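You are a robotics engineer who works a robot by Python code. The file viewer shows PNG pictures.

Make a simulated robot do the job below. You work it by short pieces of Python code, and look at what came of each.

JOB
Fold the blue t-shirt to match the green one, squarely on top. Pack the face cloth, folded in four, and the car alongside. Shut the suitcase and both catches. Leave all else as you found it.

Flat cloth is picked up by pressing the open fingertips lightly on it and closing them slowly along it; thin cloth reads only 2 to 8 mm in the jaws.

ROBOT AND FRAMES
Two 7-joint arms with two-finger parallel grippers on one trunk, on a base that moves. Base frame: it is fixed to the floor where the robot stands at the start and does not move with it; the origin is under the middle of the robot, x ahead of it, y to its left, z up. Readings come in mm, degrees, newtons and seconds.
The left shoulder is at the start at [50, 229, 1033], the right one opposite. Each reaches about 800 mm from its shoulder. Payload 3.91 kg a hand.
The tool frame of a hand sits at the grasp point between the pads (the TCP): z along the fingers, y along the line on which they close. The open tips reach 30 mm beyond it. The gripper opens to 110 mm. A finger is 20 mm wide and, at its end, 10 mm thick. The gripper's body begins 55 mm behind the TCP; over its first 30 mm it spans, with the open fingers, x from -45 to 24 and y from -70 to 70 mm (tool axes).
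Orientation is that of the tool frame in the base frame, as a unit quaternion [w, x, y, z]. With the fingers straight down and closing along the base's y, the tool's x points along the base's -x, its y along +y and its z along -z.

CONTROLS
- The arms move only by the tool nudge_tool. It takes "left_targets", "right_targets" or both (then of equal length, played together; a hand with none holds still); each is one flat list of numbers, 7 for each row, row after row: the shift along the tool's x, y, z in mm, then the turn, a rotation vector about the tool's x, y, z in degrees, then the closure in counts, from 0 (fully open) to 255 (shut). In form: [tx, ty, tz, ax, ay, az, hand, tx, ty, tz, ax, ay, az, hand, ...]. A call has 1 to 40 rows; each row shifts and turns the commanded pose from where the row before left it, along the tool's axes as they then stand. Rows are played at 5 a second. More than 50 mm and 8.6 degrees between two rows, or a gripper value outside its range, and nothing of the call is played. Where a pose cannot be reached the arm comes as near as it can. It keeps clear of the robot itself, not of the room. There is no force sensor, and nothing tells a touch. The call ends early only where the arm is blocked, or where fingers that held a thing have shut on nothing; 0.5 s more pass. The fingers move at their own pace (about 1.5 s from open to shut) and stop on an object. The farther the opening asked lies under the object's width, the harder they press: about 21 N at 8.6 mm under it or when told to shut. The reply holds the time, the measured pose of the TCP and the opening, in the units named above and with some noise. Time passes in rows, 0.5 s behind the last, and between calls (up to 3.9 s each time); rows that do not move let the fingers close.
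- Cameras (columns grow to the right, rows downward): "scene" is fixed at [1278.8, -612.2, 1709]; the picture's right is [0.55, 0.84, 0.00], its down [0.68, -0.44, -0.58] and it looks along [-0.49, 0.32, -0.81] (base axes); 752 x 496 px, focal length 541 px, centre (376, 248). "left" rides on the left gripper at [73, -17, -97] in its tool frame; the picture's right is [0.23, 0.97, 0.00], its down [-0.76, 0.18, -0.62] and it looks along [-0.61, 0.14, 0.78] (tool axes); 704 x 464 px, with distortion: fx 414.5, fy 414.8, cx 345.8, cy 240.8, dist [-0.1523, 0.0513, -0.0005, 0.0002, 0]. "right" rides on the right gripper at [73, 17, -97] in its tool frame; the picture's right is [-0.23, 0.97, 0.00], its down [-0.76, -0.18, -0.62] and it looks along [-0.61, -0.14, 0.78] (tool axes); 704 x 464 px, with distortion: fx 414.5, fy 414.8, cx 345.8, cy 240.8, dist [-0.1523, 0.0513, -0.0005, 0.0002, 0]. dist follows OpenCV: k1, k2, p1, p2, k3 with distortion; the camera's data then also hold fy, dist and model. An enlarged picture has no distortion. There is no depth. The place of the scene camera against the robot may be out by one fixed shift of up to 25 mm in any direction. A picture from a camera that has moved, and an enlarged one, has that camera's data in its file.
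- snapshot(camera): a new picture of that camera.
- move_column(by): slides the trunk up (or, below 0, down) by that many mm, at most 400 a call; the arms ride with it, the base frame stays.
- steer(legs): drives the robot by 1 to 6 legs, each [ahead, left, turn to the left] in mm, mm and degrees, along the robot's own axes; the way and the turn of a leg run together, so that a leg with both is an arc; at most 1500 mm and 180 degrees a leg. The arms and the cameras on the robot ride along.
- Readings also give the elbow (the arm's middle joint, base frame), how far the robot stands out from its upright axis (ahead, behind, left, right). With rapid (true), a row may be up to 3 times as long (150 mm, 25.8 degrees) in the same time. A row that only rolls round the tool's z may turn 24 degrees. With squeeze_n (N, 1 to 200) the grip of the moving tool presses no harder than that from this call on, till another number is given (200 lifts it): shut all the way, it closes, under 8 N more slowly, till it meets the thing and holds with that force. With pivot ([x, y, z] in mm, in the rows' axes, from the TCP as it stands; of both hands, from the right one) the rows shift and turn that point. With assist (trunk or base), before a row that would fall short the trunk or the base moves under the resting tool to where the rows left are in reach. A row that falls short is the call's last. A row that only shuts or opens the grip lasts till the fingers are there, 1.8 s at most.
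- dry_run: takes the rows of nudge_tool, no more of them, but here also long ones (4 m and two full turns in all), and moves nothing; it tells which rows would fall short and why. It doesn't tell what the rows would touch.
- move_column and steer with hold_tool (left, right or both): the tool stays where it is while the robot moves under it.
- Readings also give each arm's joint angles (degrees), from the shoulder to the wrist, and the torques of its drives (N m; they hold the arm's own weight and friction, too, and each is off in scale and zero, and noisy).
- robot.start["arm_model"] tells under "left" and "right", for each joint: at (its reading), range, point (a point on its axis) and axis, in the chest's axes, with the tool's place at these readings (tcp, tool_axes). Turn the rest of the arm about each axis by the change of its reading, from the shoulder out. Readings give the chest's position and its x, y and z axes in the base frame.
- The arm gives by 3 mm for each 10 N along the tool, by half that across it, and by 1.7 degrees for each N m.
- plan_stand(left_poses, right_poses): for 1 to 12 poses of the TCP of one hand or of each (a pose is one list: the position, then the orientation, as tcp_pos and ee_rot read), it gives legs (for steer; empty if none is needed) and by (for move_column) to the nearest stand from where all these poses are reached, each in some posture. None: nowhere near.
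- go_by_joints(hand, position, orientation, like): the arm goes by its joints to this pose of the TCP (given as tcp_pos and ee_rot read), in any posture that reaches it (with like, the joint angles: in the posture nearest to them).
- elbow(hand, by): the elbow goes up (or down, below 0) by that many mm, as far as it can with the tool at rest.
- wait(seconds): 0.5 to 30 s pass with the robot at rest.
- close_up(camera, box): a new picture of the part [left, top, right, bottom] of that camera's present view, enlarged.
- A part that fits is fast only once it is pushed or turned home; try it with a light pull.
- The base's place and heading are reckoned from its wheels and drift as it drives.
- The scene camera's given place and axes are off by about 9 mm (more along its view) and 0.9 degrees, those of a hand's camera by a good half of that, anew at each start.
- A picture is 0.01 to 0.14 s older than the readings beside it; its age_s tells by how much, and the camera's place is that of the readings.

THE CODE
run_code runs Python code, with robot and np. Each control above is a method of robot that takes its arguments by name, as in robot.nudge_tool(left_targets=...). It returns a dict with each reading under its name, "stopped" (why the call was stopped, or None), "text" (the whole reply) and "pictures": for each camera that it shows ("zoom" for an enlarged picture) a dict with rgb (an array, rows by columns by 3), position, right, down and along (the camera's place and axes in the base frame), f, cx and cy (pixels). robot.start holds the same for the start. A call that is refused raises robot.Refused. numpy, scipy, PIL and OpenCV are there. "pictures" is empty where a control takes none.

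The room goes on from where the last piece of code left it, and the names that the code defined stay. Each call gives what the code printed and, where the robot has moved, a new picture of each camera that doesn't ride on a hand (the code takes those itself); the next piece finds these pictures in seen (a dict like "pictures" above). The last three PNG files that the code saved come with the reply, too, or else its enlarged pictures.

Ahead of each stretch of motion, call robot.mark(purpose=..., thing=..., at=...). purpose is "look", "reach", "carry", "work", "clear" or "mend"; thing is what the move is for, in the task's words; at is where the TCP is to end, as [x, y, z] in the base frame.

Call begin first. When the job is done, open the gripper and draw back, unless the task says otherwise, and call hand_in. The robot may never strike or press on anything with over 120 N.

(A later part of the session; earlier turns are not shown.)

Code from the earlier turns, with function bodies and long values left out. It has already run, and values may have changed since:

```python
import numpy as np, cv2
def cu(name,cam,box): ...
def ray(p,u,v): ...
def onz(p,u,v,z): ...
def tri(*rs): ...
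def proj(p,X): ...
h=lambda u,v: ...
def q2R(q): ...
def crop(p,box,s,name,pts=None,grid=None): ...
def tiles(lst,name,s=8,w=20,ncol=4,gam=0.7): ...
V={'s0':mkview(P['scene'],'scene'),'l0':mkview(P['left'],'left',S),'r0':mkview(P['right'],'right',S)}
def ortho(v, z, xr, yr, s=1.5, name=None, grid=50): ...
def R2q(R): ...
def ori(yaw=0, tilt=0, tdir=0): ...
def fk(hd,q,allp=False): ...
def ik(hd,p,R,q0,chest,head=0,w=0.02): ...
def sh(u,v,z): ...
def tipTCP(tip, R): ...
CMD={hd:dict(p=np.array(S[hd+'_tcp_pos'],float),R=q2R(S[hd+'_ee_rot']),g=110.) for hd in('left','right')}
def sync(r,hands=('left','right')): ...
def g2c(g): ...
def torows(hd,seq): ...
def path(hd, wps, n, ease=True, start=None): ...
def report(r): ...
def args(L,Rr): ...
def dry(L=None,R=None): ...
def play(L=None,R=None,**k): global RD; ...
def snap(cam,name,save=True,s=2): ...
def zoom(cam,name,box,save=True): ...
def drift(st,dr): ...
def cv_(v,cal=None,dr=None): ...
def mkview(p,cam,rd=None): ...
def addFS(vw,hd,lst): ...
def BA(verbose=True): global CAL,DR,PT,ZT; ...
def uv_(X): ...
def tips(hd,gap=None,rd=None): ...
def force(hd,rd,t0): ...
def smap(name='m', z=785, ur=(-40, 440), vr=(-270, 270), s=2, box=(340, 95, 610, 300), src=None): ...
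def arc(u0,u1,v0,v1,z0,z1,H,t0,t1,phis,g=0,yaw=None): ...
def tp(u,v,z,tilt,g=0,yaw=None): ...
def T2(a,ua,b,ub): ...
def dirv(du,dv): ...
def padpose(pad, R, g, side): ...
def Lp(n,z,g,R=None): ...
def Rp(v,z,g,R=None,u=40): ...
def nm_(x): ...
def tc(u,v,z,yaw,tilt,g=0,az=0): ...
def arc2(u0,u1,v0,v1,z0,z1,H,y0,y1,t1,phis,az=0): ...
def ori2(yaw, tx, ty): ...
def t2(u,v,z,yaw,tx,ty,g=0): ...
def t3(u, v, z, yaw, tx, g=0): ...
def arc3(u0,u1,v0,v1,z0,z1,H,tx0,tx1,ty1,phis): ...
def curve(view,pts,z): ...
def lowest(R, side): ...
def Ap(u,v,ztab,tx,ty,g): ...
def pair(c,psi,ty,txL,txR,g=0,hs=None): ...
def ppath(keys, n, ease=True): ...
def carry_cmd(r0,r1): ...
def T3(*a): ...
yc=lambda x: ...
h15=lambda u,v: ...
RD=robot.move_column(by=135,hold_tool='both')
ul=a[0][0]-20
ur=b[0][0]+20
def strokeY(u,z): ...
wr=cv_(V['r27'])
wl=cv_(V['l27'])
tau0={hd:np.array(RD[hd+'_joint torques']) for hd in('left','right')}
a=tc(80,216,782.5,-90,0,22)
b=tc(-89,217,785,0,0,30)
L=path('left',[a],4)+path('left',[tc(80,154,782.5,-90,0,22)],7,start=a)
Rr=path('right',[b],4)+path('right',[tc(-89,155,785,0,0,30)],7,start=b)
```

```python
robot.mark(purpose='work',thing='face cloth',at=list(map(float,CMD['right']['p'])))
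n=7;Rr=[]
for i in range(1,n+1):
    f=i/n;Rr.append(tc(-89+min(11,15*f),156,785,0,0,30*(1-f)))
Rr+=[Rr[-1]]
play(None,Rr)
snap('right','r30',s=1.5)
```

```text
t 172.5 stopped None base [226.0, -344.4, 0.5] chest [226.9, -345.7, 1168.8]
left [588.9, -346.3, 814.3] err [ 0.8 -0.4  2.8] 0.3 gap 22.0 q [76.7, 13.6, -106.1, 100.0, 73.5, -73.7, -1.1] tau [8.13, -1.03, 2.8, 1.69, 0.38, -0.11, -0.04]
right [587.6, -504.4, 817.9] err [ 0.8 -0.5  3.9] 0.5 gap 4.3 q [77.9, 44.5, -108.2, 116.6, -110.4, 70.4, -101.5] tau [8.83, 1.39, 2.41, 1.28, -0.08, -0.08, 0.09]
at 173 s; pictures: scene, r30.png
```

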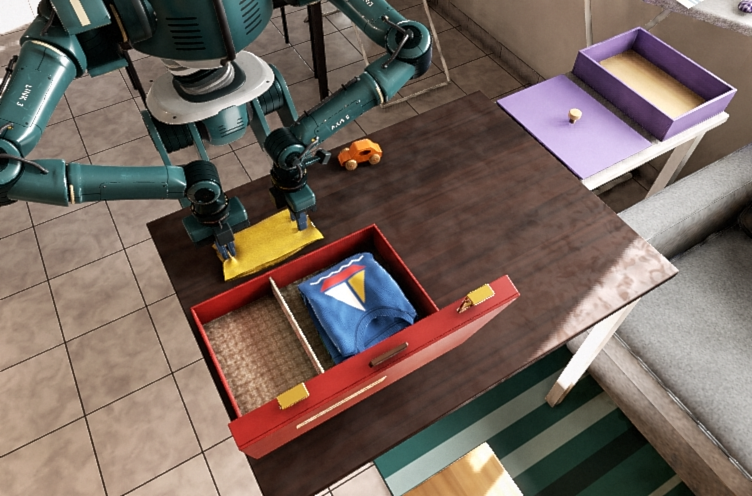

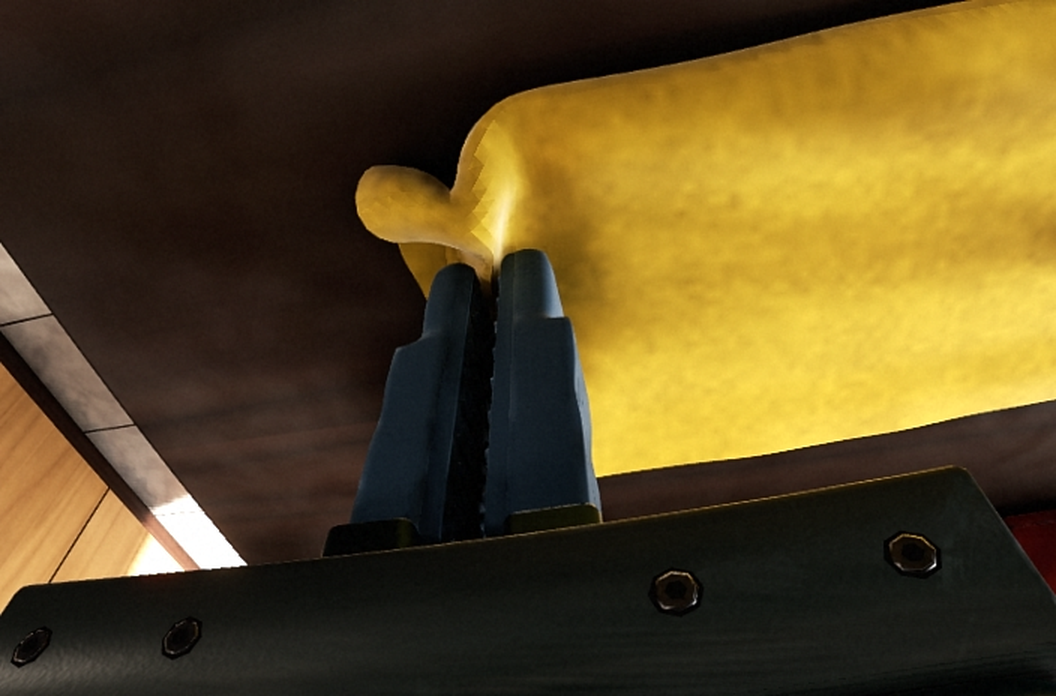

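```python
zoom('scene','z',[200,232,265,292]);zoom('right','r30z',[200,80,400,230]);snap('left','l30',s=1.5)
```

```text
at 173 s; pictures: z.png, r30z.png, l30.png
```

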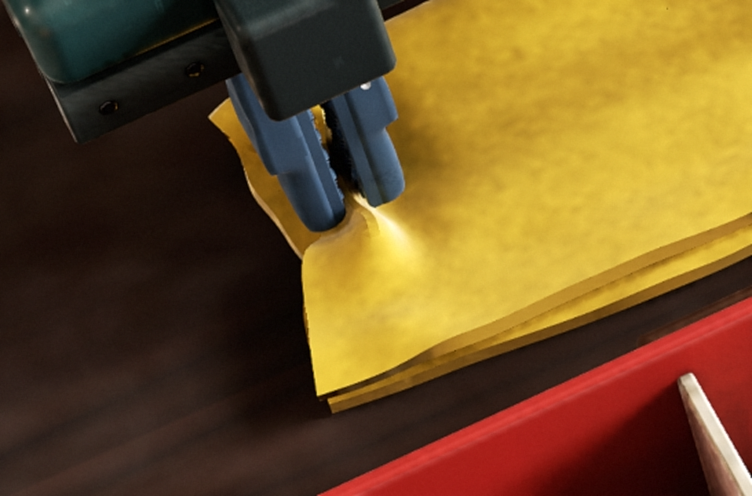

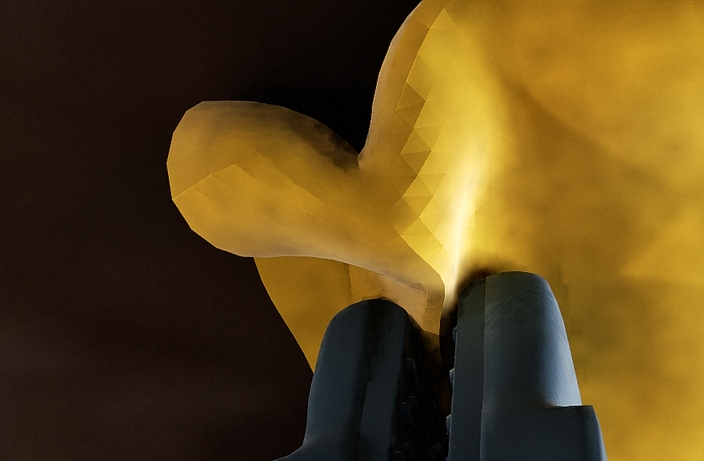

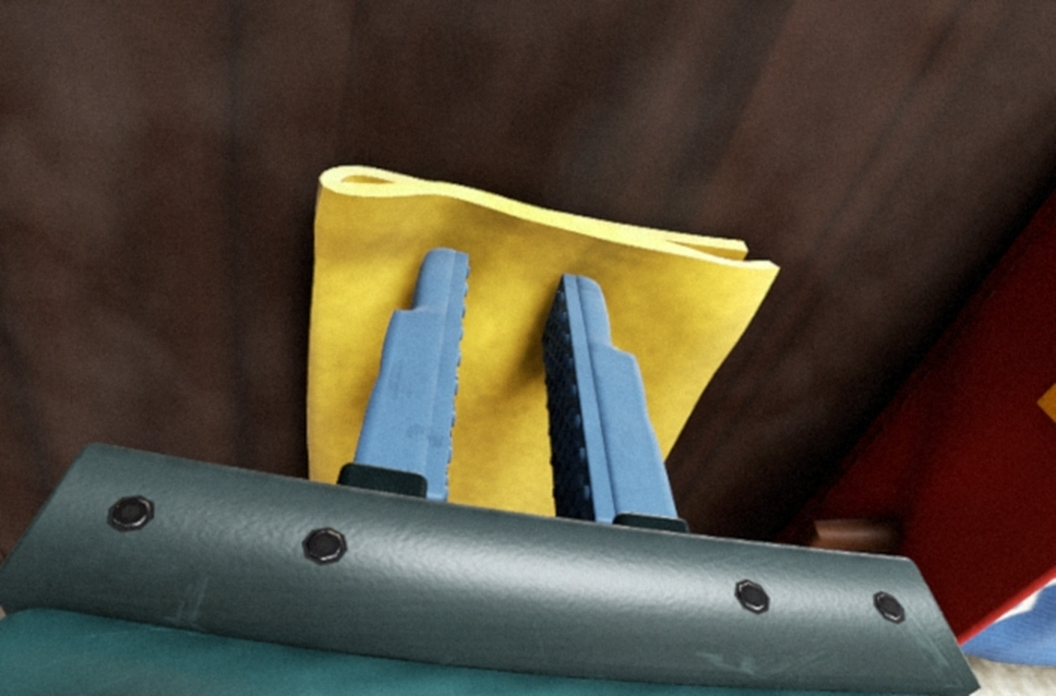

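```python
w=cv_(V['z']);print([uv_(onz(w,*p,784)) for p in [(209,118),(248,185),(275,225),(300,258),(330,408)]])
w=cv_(V['r30z']);print([uv_(onz(w,*p,786)) for p in [(256,260),(312,372)]])
def scoop(uA,v,gap,g,ztab,dh,press):
    t=np.degrees(np.arcsin(min(.4,dh/gap)));R=ori2(0,0,t)
    return padpose(sh(uA,v,ztab-lowest(R,-1)-press),R,gap,-1)[:2]+(g,)
a=scoop(-115,160,42,42,783,4.7,2.5)
up=(CMD['right']['p']+[0,-3,12],CMD['right']['R'],24)
Rr=[(CMD['right']['p']+[0,0,4],CMD['right']['R'],14)]
Rr+=path('right',[up+(.3,),(a[0]+[0,0,12],a[1],42,.65),a+(1,)],6,ease=False,start=Rr[0])
robot.mark(purpose='mend',thing='face cloth',at=list(map(float,a[0])))
play(None,Rr)
print(force('right',RD,tau0['right']),[np.r_[uv_(x),x[2]] for x in tips('right')])
zoom('scene','z',[200,232,265,292]);snap('right','r31',s=1.5)
```

```text
[array([-100. ,  111.5]), array([-99.3, 136.3]), array([-98.2, 151.4]), array([-96.6, 164. ]), array([-107.2,  209.1])]
[array([-97.4, 140.6]), array([-95.8, 156.1])]
t 174.2 stopped None base [226.0, -344.4, 0.5] chest [227.0, -345.9, 1168.9]
left [588.8, -346.3, 814.7] err [ 0.7 -0.4  3.2] 0.3 gap 22.0 q [76.8, 13.6, -106.2, 100.2, 73.3, -73.7, -0.8] tau [8.17, -1.11, 2.95, 1.43, 0.21, 0.07, -0.02]
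right [590.9, -524.0, 815.1] err [ 0.5 -0.6  2.9] 0.2 gap 42.1 q [76.5, 51.5, -107.2, 116.8, -108.8, 63.6, -108.8] tau [9.28, 1.46, 2.9, 1.83, -0.14, -0.14, 0.0]
[3.5 1.1 4.7] [array([-115.6,  151. ,  783.7]), array([-115.6,  170. ,  783.7]), array([-73.8, 150.9, 788.4]), array([-73.7, 169.9, 788.4])]
at 174 s; pictures: scene, z.png, r31.png
```

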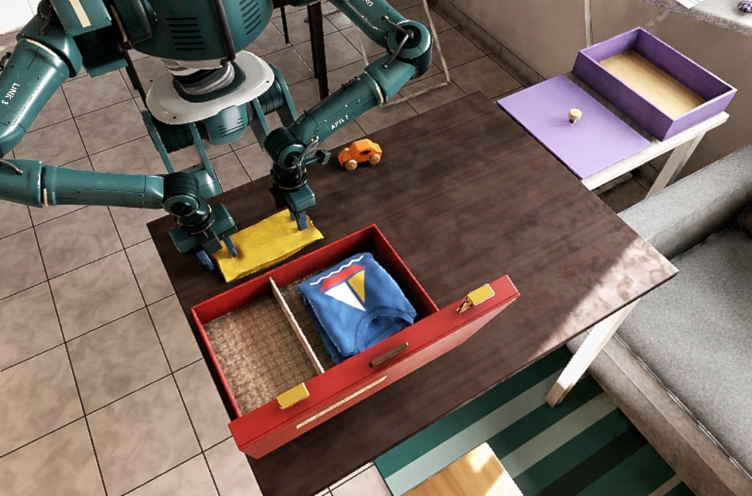

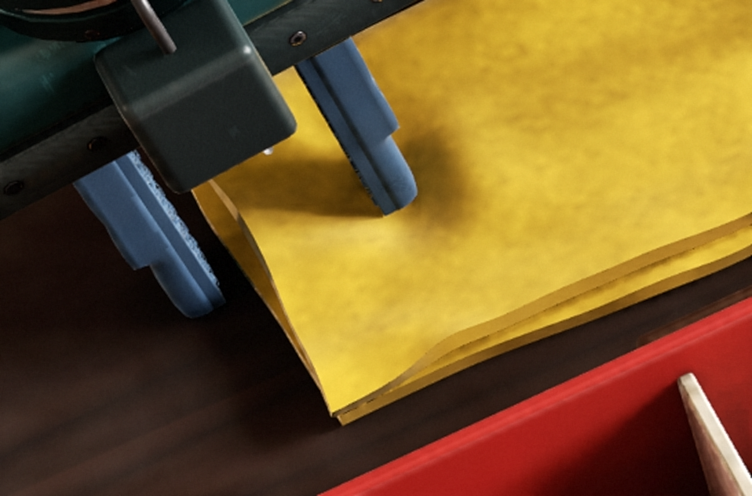

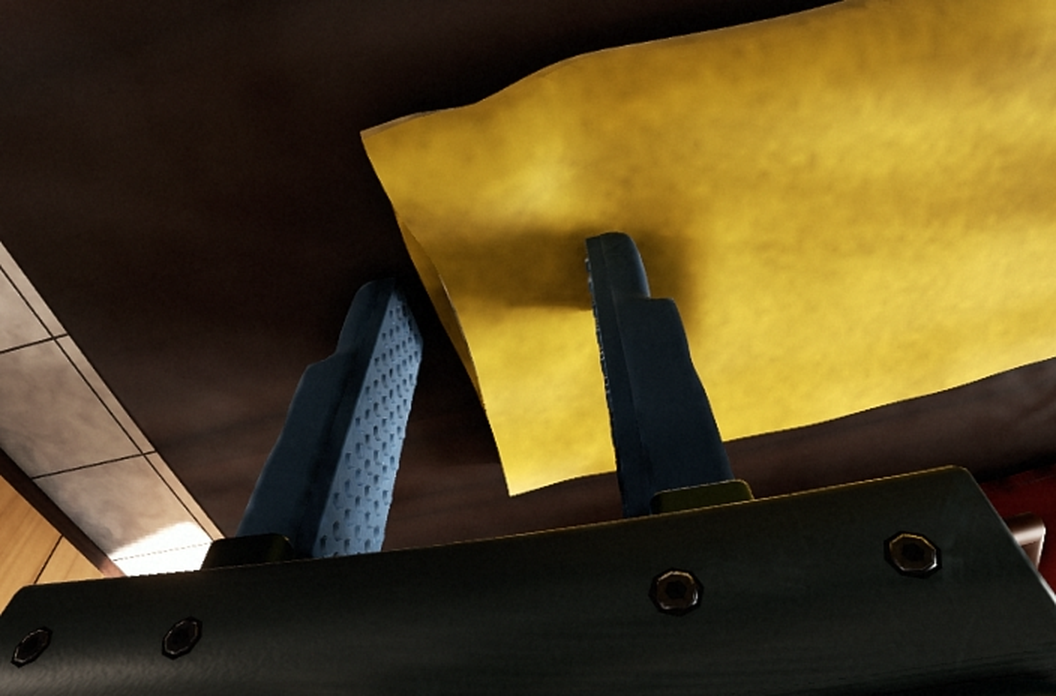

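```python
Rr=[]
for g in (37,32,27,22,17,12,6,0,0):
    ge=max(g,10.5);dh=4.7 if ge>30 else 4.4 if ge>18 else 4.0
    t=np.arcsin(min(.4,dh/ge))
    Rr.append(scoop(-73.5-ge*np.cos(t),160,ge,g,783,dh,2.5))
dry(None,Rr)
robot.mark(purpose='work',thing='face cloth',at=list(map(float,Rr[-1][0])))
play(None,Rr)
zoom('scene','z',[200,232,265,292]);snap('right','r31',s=1.5)
```

```text
right_targets 9 max step 2.0 5.9
every row is in reach
t 180.9 stopped None base [226.0, -344.4, 0.5] chest [226.9, -345.9, 1168.9]
left [588.9, -346.3, 814.6] err [ 0.8 -0.4  3.1] 0.2 gap 22.0 q [76.7, 13.6, -106.2, 100.2, 73.3, -73.6, -0.8] tau [8.43, -1.02, 2.94, 1.66, 0.26, -0.05, -0.02]
right [591.9, -516.5, 815.3] err [ 1.3 -1.1  4.3] 0.5 gap 7.6 q [73.0, 58.5, -105.6, 115.6, -99.4, 47.6, -122.9] tau [6.97, 1.24, 2.02, 1.63, 0.08, -0.03, 0.07]
at 181 s; pictures: scene, z.png, r31.png
```

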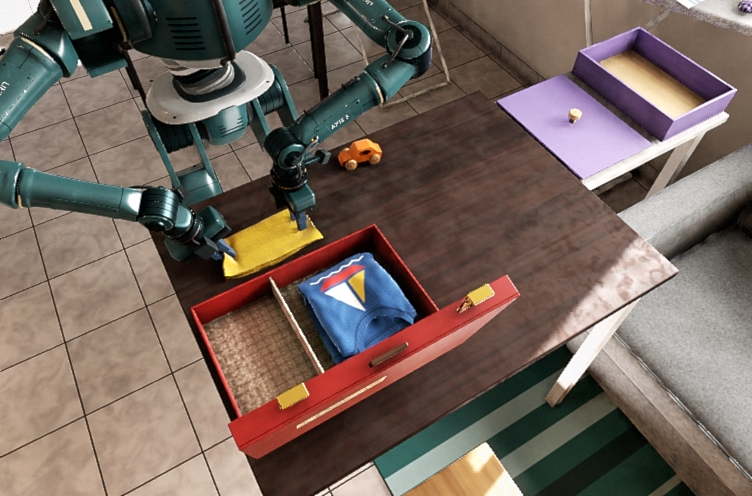

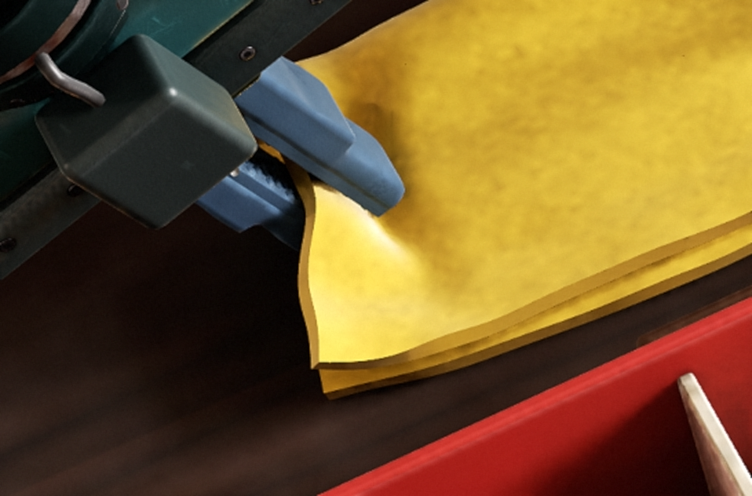

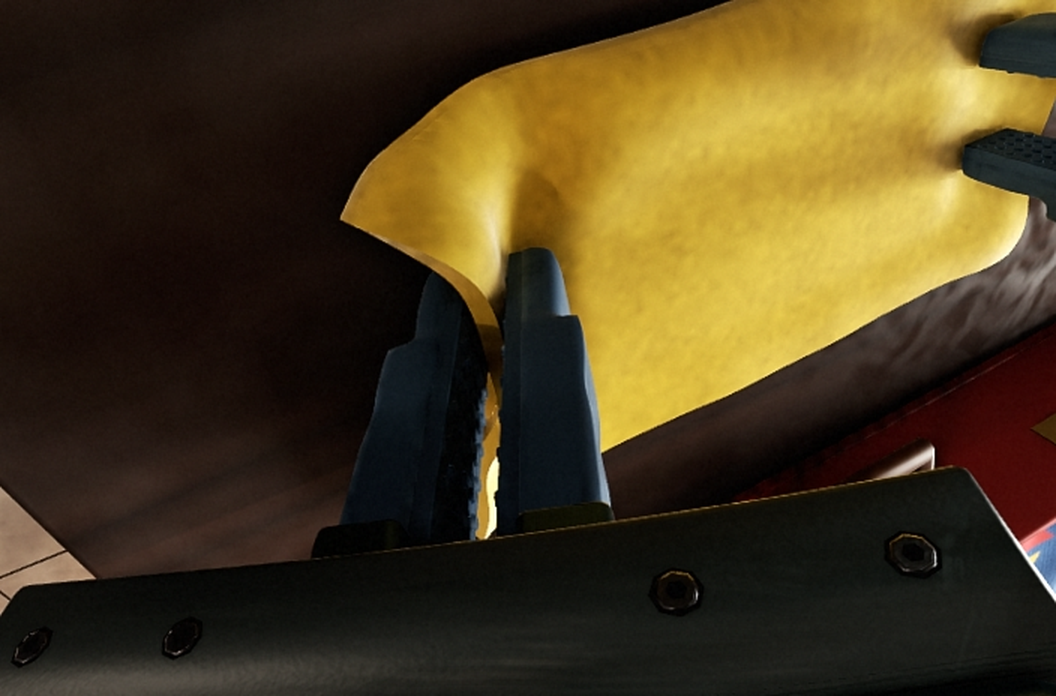

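```python
def arcU(u0,u1,v0,v1,z0,z1,H,t0,t1,phis):
    out=[]
    for f in phis:
        a=np.radians(f);s=(1-np.cos(a))/2;k=f/180
        out.append(t2(u0+(u1-u0)*s,v0+(v1-v0)*s,z0+(z1-z0)*s+H*np.sin(a),0,0,t0+(t1-t0)*k,0))
    return out
AU=(-78,66,160,160,786,801,60,22,-35)
ph=[2,6,14,24,35,46,57,68,79,90,101,112,123,134,145,156,167,176]
Rr=arcU(*AU,ph)
L=path('left',[tc(90,154,830,-90,0,22)+(.25,),tc(200,150,885,-90,0,22)+(.6,),tc(330,150,905,-90,0,22)+(1,)],12);L+=[L[-1]]*6
dry(L,Rr)
robot.mark(purpose='work',thing='face cloth',at=list(map(float,Rr[-1][0])))
play(L,Rr)
zoom('scene','z',[215,195,345,290]);snap('right','r32',s=1.5)
```

```text
left_targets 18 max step 43.4 0.0
right_targets 18 max step 15.7 3.5
every row is in reach
t 185.0 stopped None base [226.0, -344.4, 0.5] chest [227.5, -345.9, 1169.3]
left [588.6, -96.1, 934.4] err [-0.8 -0.2  0.4] 0.2 gap 22.0 q [90.9, 63.6, -100.3, 125.0, 84.9, -82.0, -29.9] tau [7.48, -0.45, 4.2, 0.2, -0.02, 0.0, -0.05]
right [594.1, -345.1, 830.4] err [-0.1 -1.   1.1] 0.3 gap 7.2 q [80.2, -7.1, -113.3, 79.6, -95.3, 100.2, -88.4] tau [13.54, -0.09, 3.77, 0.24, -0.06, 0.32, -0.05]
at 185 s; pictures: scene, z.png, r32.png
```

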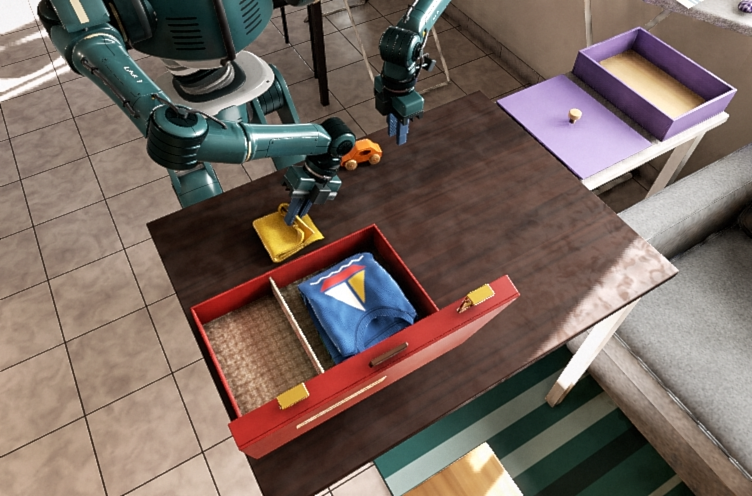

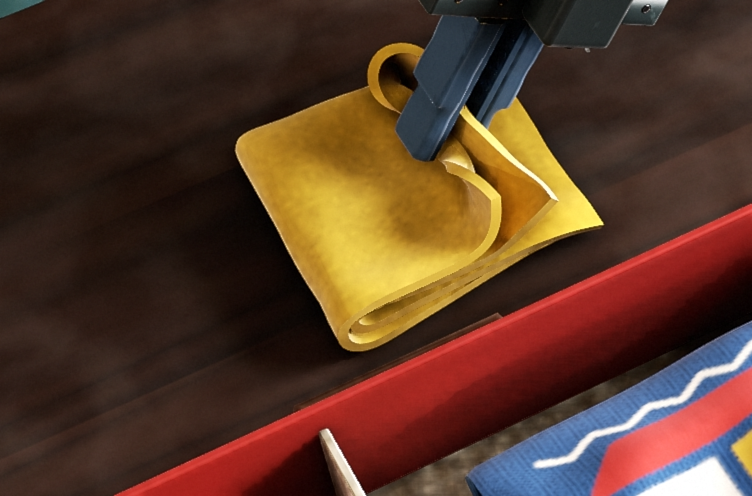

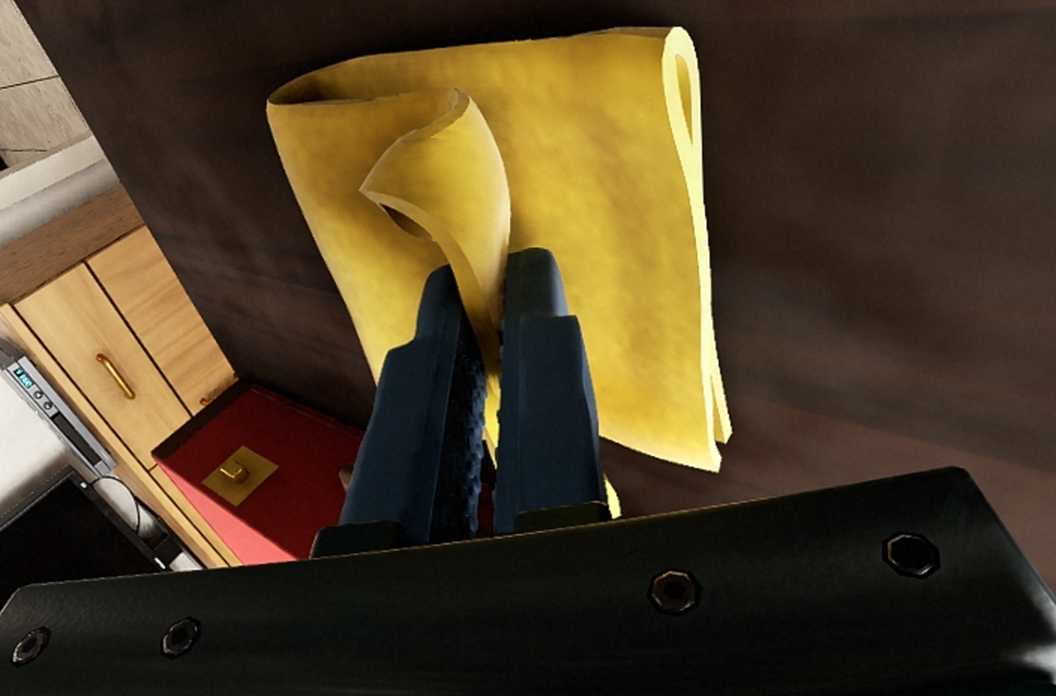

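```python
w=cv_(V['z']);print('nose',[uv_(onz(w,*p,791)) for p in [(236,150),(338,335)]],'end',uv_(onz(w,603,224,787)))
w=cv_(V['r32']);print([uv_(onz(w,*h15(*p),z)) for p,z in [((267,105),793),((690,45),789),((715,440),788)]])
a=t2(66,160,806,0,0,-30,26)
Rr=[a]+path('right',[t2(76,160,804,0,0,-20,26)+(.18,),t2(96,160,801,0,0,-10,22)+(.42,),t2(116,160,800,0,0,-4,20)+(.64,),t2(108,160,850,0,0,0,26)+(1,)],12,ease=False,start=a)
dry(None,Rr)
robot.mark(purpose='clear',thing='face cloth',at=list(map(float,Rr[-1][0])))
play(None,Rr)
zoom('scene','z',[215,195,345,290]);snap('right','r33',s=1.5);smap(z=792,ur=(-60,200),vr=(50,280),s=3,src='z')
```

```text
nose [array([ -3.2, 106.9]), array([ -6.9, 213.1])] end [108.6 216.9]
[array([-15. , 116.6]), array([107.8, 112.9]), array([107.7, 209.8])]
right_targets 13 max step 18.8 4.6
every row is in reach
t 188.1 stopped None base [226.0, -344.4, 0.5] chest [227.5, -345.9, 1169.3]
left [588.6, -96.1, 934.3] err [-0.8 -0.2  0.3] 0.2 gap 22.0 q [90.9, 63.6, -100.3, 125.0, 84.9, -82.0, -30.0] tau [7.76, -0.5, 4.16, 0.09, -0.04, -0.05, -0.02]
right [594.8, -318.9, 880.7] err [ 0.1 -0.8  1.7] 0.4 gap 26.3 q [83.1, 11.4, -100.9, 101.4, -99.3, 79.6, -86.9] tau [13.13, -0.24, 4.49, 0.85, 0.05, -0.06, -0.02]
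at 188 s; pictures: scene, z.png, r33.png, m.png
```

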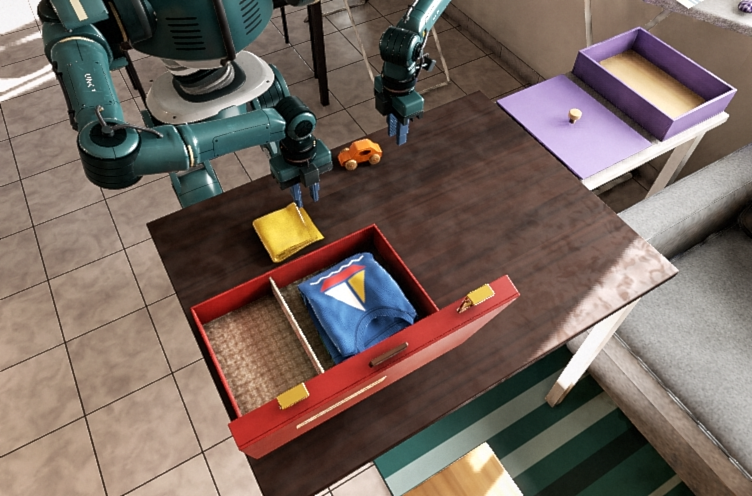

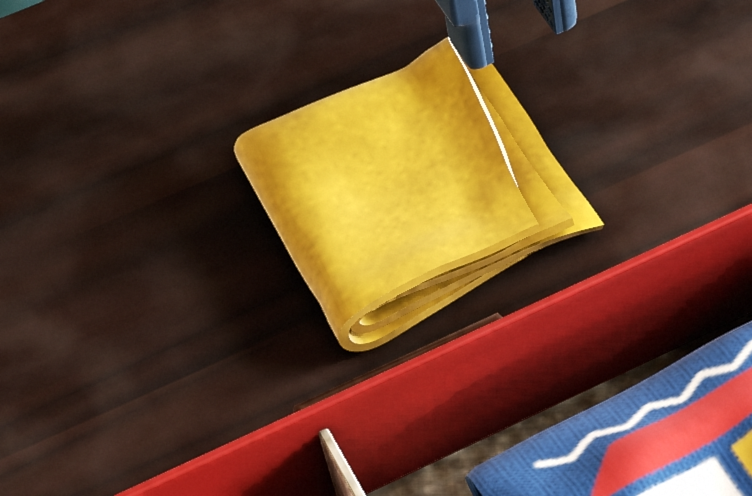

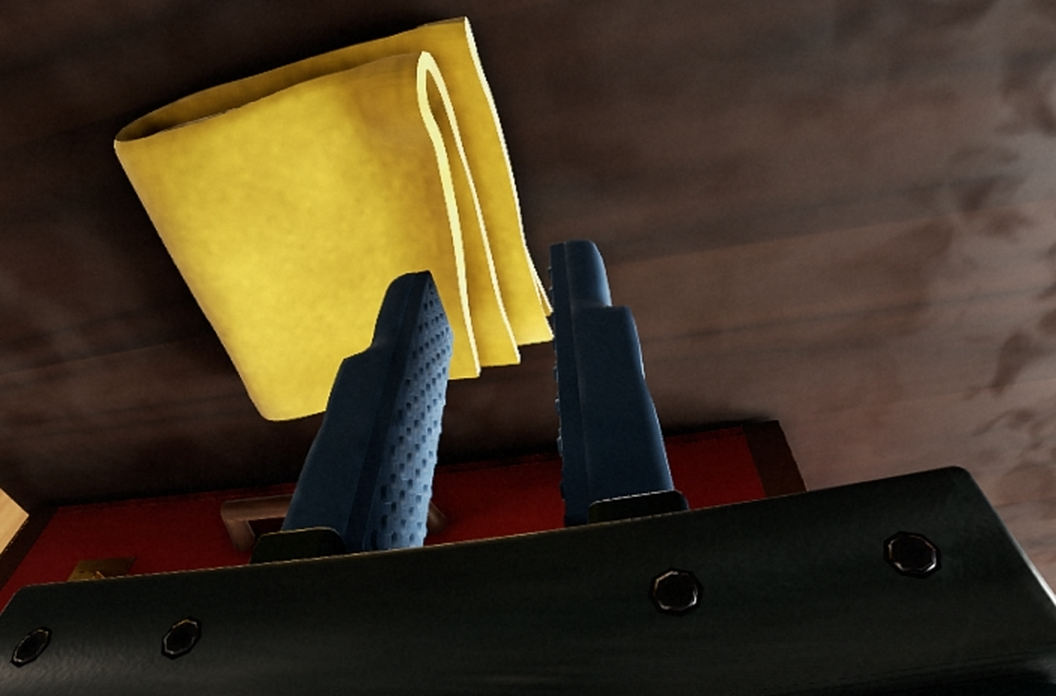

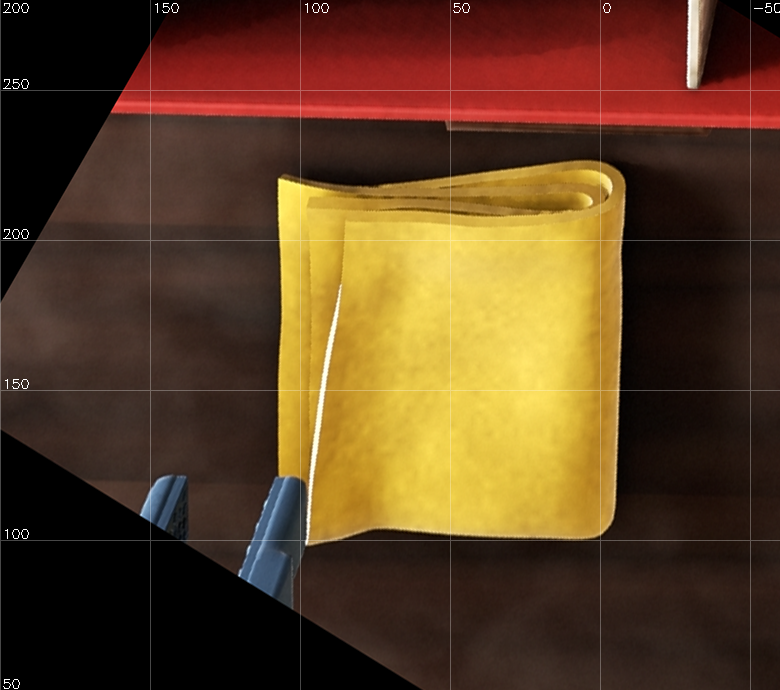

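```python
def pinslide(gap,dz=0,zA=797.5,zB=788.5,press=2.0,uB=103.5,v=172):
    t=-np.degrees(np.arcsin((zA-zB)/gap));R=ori2(0,0,t)
    return padpose(sh(uB,v,zB-press+dz),R,gap,+1)
Rr=path('right',[pinslide(82,28)+(.65,),pinslide(82,0)+(1,)],8)
dry(None,Rr)
robot.mark(purpose='work',thing='face cloth',at=list(map(float,Rr[-1][0])))
tau0={hd:np.array(RD[hd+'_joint torques']) for hd in('left','right')}
play(None,Rr)
print(force('right',RD,tau0['right']),[np.r_[uv_(x),x[2]] for x in tips('right')])
zoom('scene','z',[215,195,345,290]);snap('right','r34',s=1.5)
```

```text
right_targets 8 max step 13.3 1.5
every row is in reach
t 190.1 stopped None base [226.0, -344.5, 0.5] chest [227.4, -346.1, 1169.2]
left [588.4, -96.2, 934.5] err [-1.  -0.3  0.5] 0.2 gap 22.0 q [90.9, 63.6, -100.4, 125.0, 84.8, -82.0, -30.0] tau [7.28, -0.81, 4.2, 0.08, -0.07, 0.02, -0.03]
right [605.3, -361.6, 822.5] err [-0.5 -1.2  2.7] 0.4 gap 81.7 q [79.2, 13.6, -107.1, 98.0, -103.8, 78.4, -90.3] tau [12.15, 0.19, 3.78, 1.31, -0.03, -0.3, -0.08]
[1.  0.7 1.7] [array([ 21. , 162.2, 797.7]), array([ 21.1, 181.2, 797.7]), array([102.3, 161.8, 789.2]), array([102.4, 180.8, 789.2])]
at 190 s; pictures: scene, z.png, r34.png
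```

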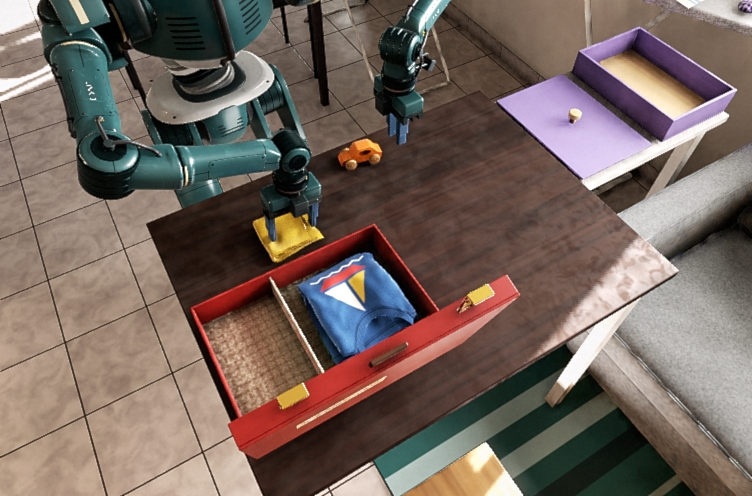

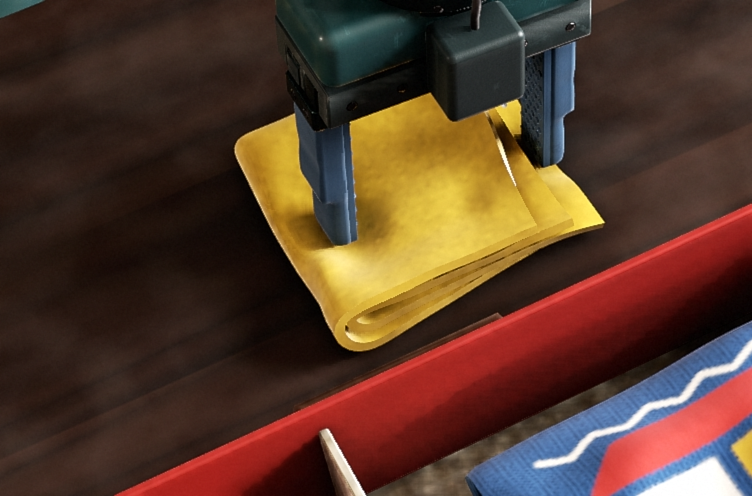

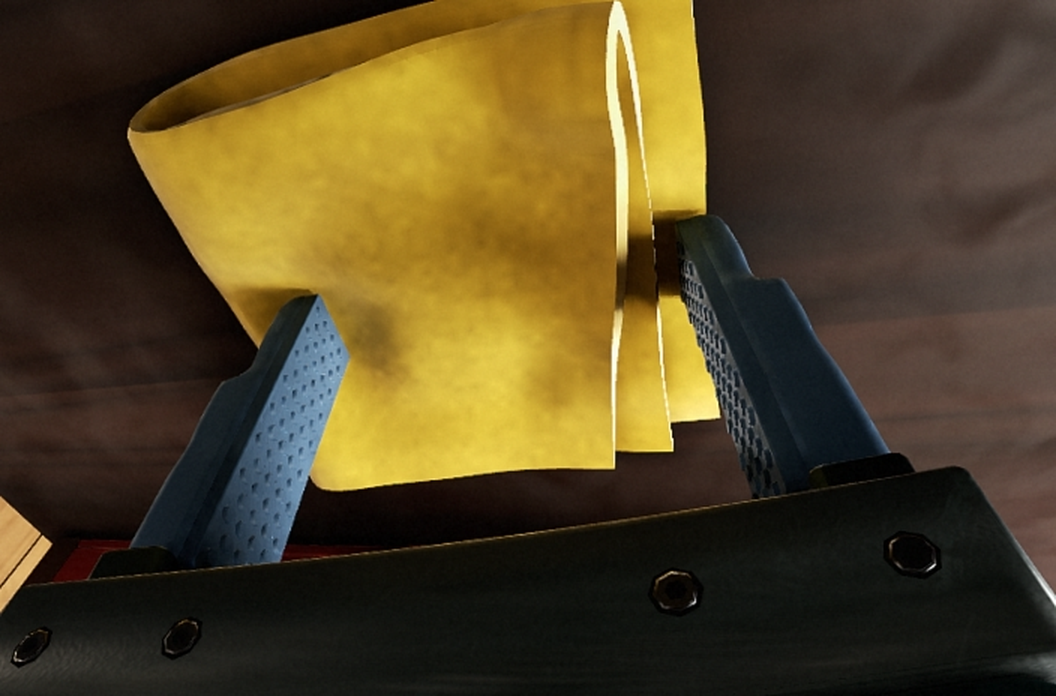

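```python
import inspect
snap('right','ps0');smap('m',z=795,ur=(-60,180),vr=(60,280),s=4,box=(150,150,330,290))
print(CMD['right'],RD['right_finger_gap'],tips('right'))
```

```text
{'p': array([ 605.8, -360.4,  819.8]), 'R': array([[-1. ,  0. , -0. ],
       [ 0. ,  1. , -0.1],
       [-0. , -0.1, -1. ]]), 'g': 82.0} 81.7 [[ 595.1 -405.1  797.7]
 [ 614.1 -405.4  797.7]
 [ 596.4 -323.9  789.2]
 [ 615.4 -324.2  789.2]]
at 190 s; pictures: ps0.png, m.png
```

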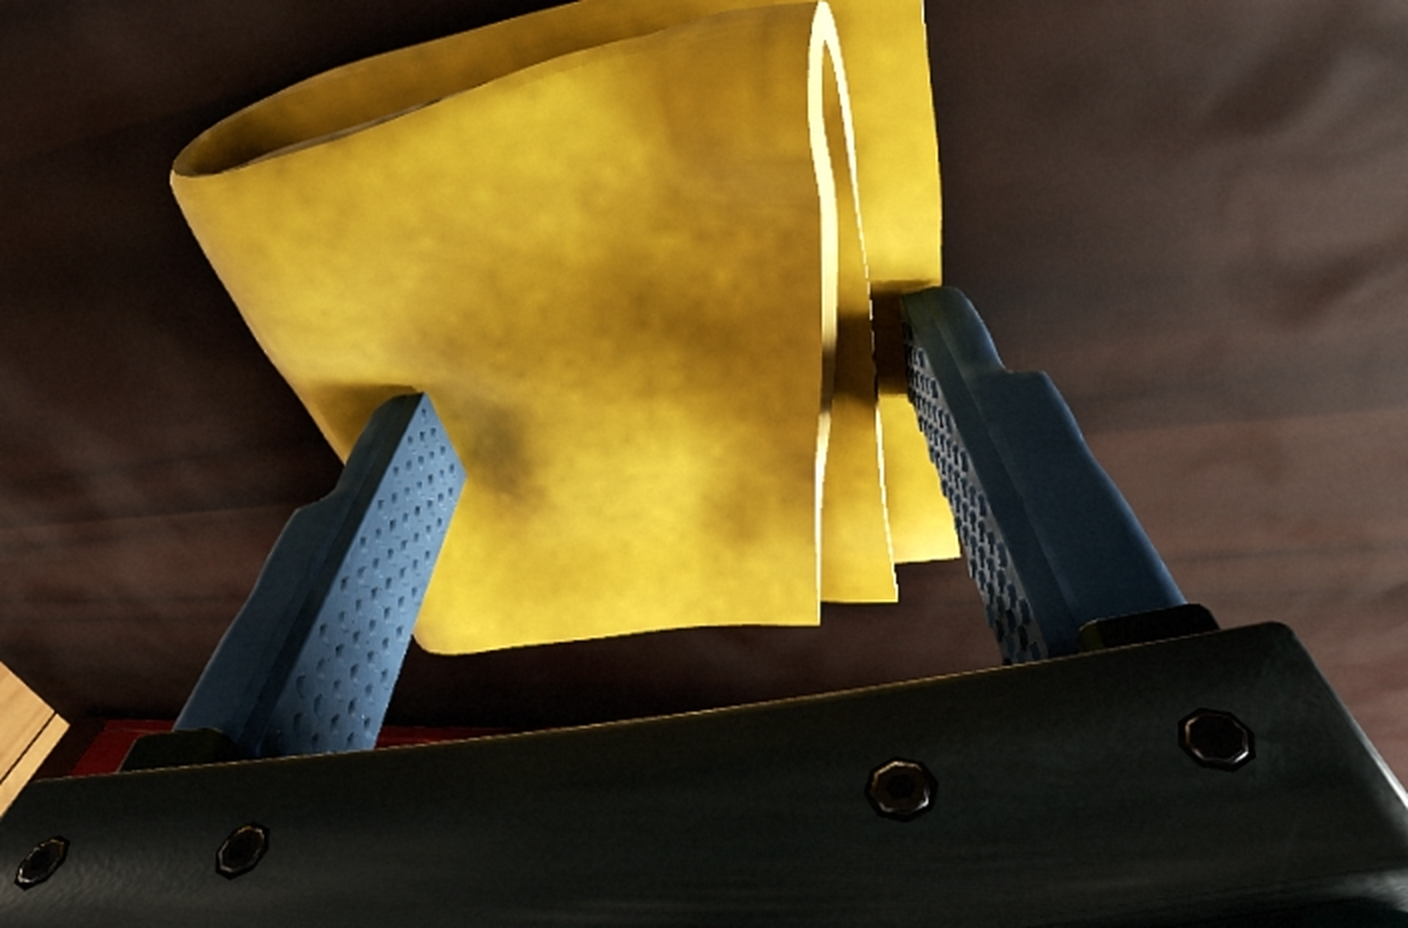

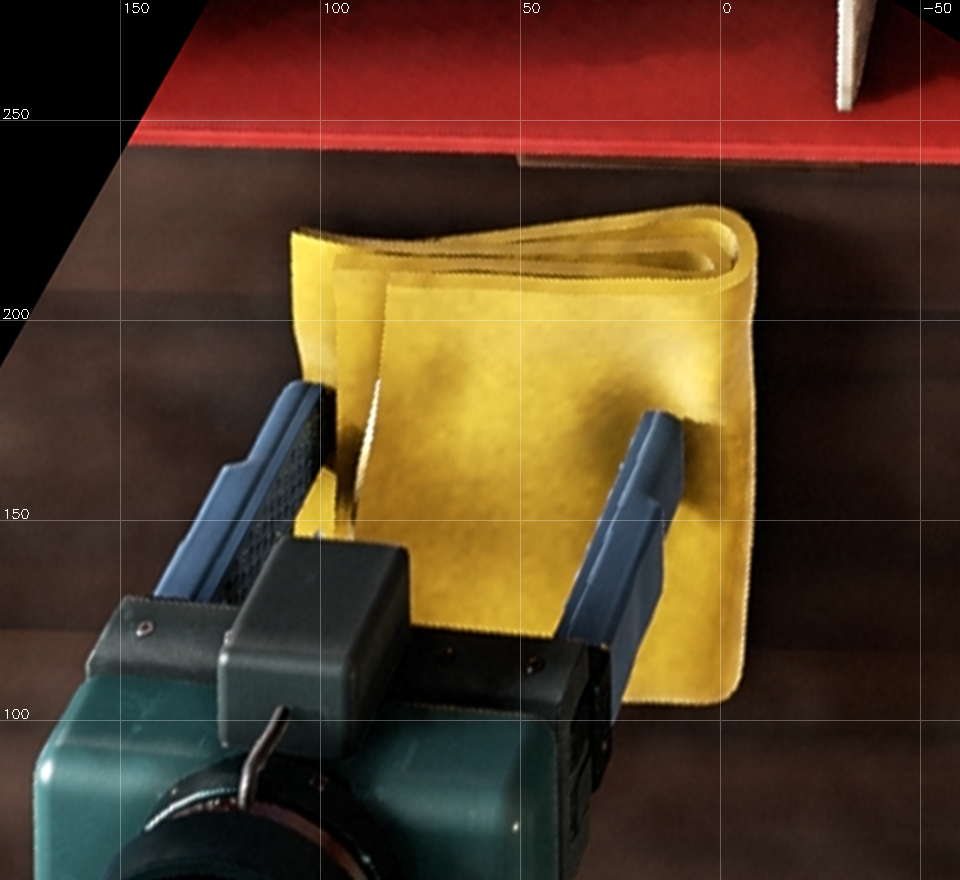

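```python
robot.mark(purpose='work',thing='face cloth',at=[float(x) for x in pinslide(66,press=2.6)[0]])
Rr=[pinslide(g,press=2.6) for g in (78,74,70,66)]
play(None,Rr)
print(tips('right'),force('right',RD,tau0['right']))
snap('right','ps1');smap('m',z=795,ur=(-60,180),vr=(60,280),s=4,box=(150,150,330,290))
```

```text
t 191.3 stopped None base [226.0, -344.5, 0.5] chest [227.4, -346.1, 1169.1]
left [588.4, -96.2, 934.4] err [-1.  -0.3  0.4] 0.2 gap 22.0 q [90.9, 63.6, -100.4, 125.0, 84.8, -82.0, -29.9] tau [7.7, -0.51, 4.05, 0.23, 0.0, -0.05, -0.02]
right [605.9, -353.1, 821.9] err [-0.1 -1.5  2.8] 0.5 gap 65.2 q [79.2, 11.0, -107.2, 95.6, -103.1, 79.9, -90.3] tau [11.67, -0.68, 3.47, 0.87, 0.07, -0.31, 0.11]
[[ 595.9 -389.1  797.3]
 [ 614.9 -389.4  797.2]
 [ 596.8 -324.5  788.7]
 [ 615.8 -324.8  788.7]] [ 0.4 -1.1  4.2]
at 191 s; pictures: scene, ps1.png, m.png
```

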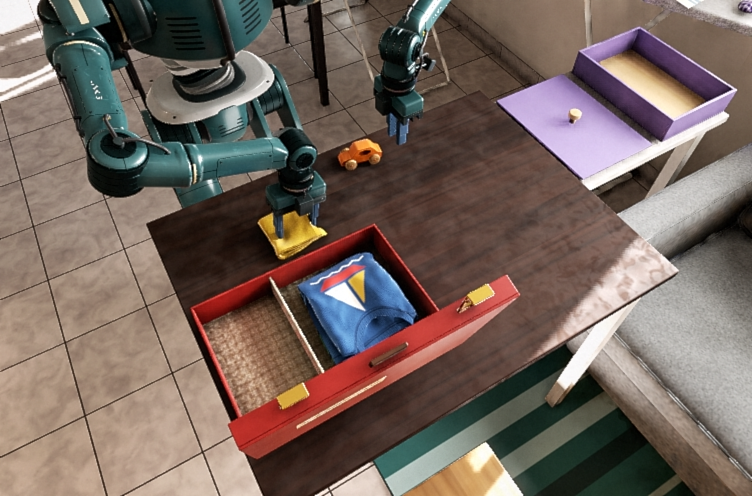

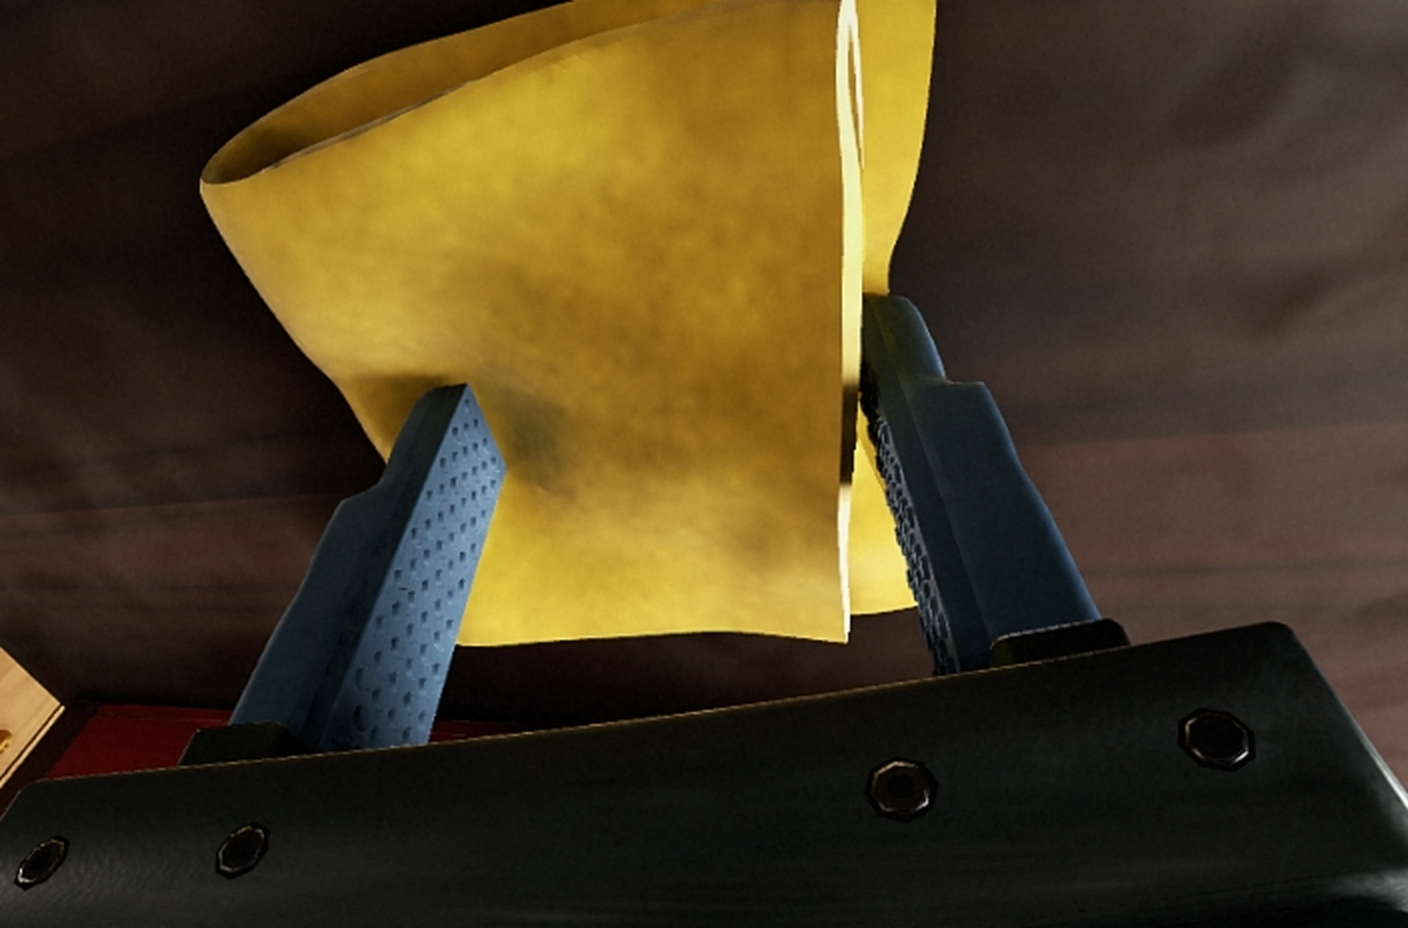

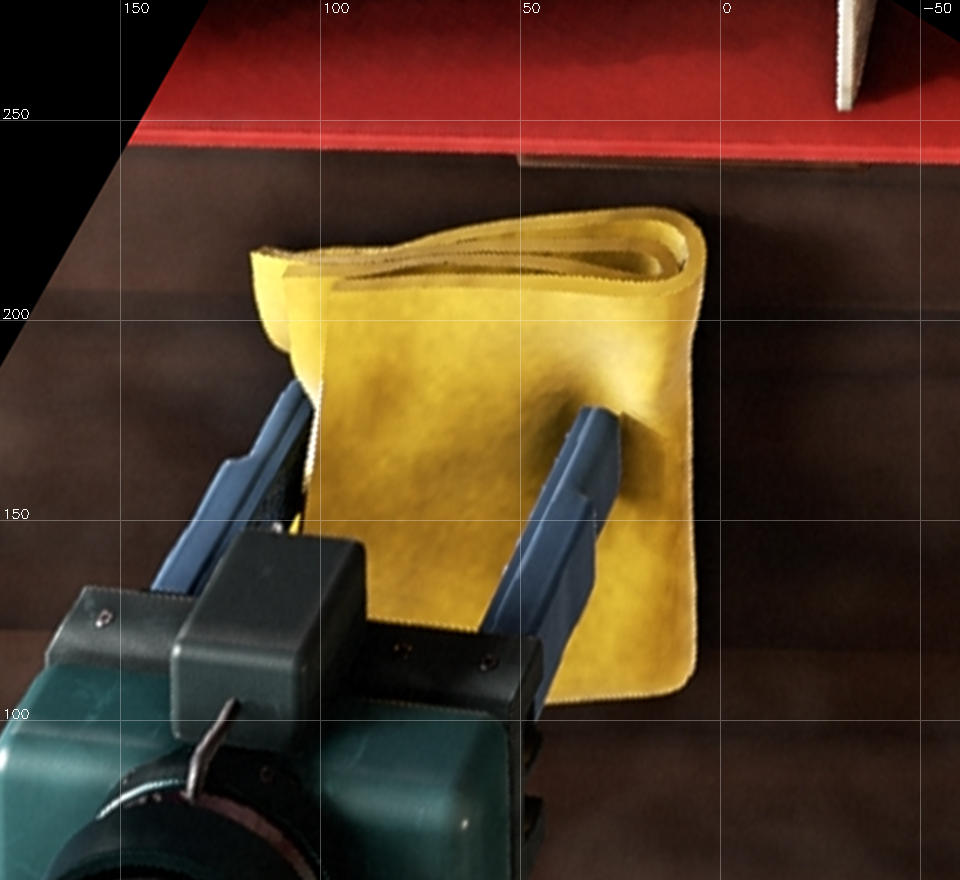

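```python
p0,R0_,g0=pinslide(68,dz=12)
w2=t2(62,135,835,-35,10,0,52)
robot.mark(purpose='reach',thing='face cloth',at=[float(x) for x in w2[0]])
Rr=path('right',[(p0+np.array([0,2,0]),R0_,69,0.3),(*w2,1.0)],7)
print(dry(None,Rr))
play(None,Rr)
snap('right','ps2');smap('m',z=790,ur=(-60,180),vr=(60,280),s=4,box=(150,150,330,290))
```

```text
right_targets 7 max step 14.5 9.6
every row is in reach
None
Traceback (most recent call last):
  File "code98", line 6, in <module>
    play(None,Rr)
    ~~~~^^^^^^^^^
  File "code10", line 46, in play
    r=robot.nudge_tool(**args(L,R),**k);RD=r
Refused: row 4 steps farther than a row can; nothing moved
at 191 s; pictures: scene
```

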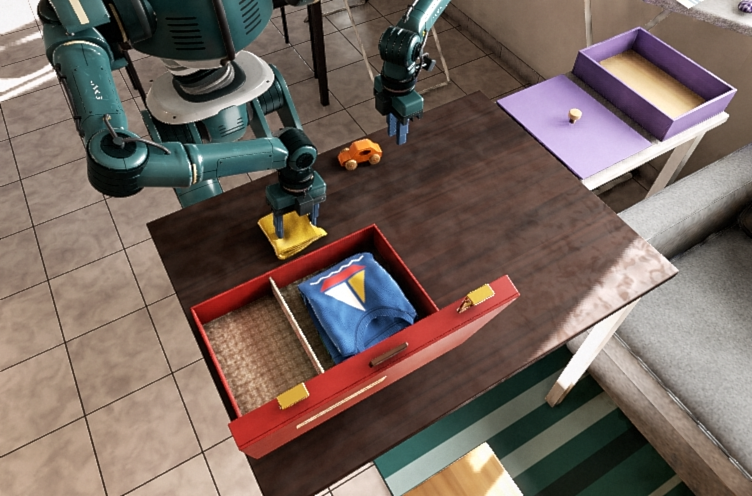

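```python
Rr=path('right',[(p0+np.array([0,2,0]),R0_,69,0.28),(*w2,1.0)],8)
print(dry(None,Rr))
play(None,Rr)
snap('right','ps2');smap('m',z=790,ur=(-60,180),vr=(60,280),s=4,box=(150,150,330,290))
```

```text
right_targets 8 max step 12.6 8.1
every row is in reach
None
t 193.5 stopped None base [226.0, -344.4, 0.5] chest [227.7, -346.1, 1169.1]
left [588.6, -96.1, 934.3] err [-0.8 -0.2  0.3] 0.2 gap 22.0 q [90.9, 63.6, -100.3, 125.0, 84.9, -82.0, -30.0] tau [7.8, -0.67, 4.24, 0.06, -0.01, -0.04, -0.04]
right [563.7, -364.6, 864.4] err [-0.  -1.2  0.8] 0.3 gap 51.1 q [79.5, 19.4, -103.8, 118.3, -117.1, 82.0, -40.1] tau [11.9, 0.13, 4.1, 1.44, -0.1, -0.07, -0.01]
at 194 s; pictures: scene, ps2.png, m.png
```

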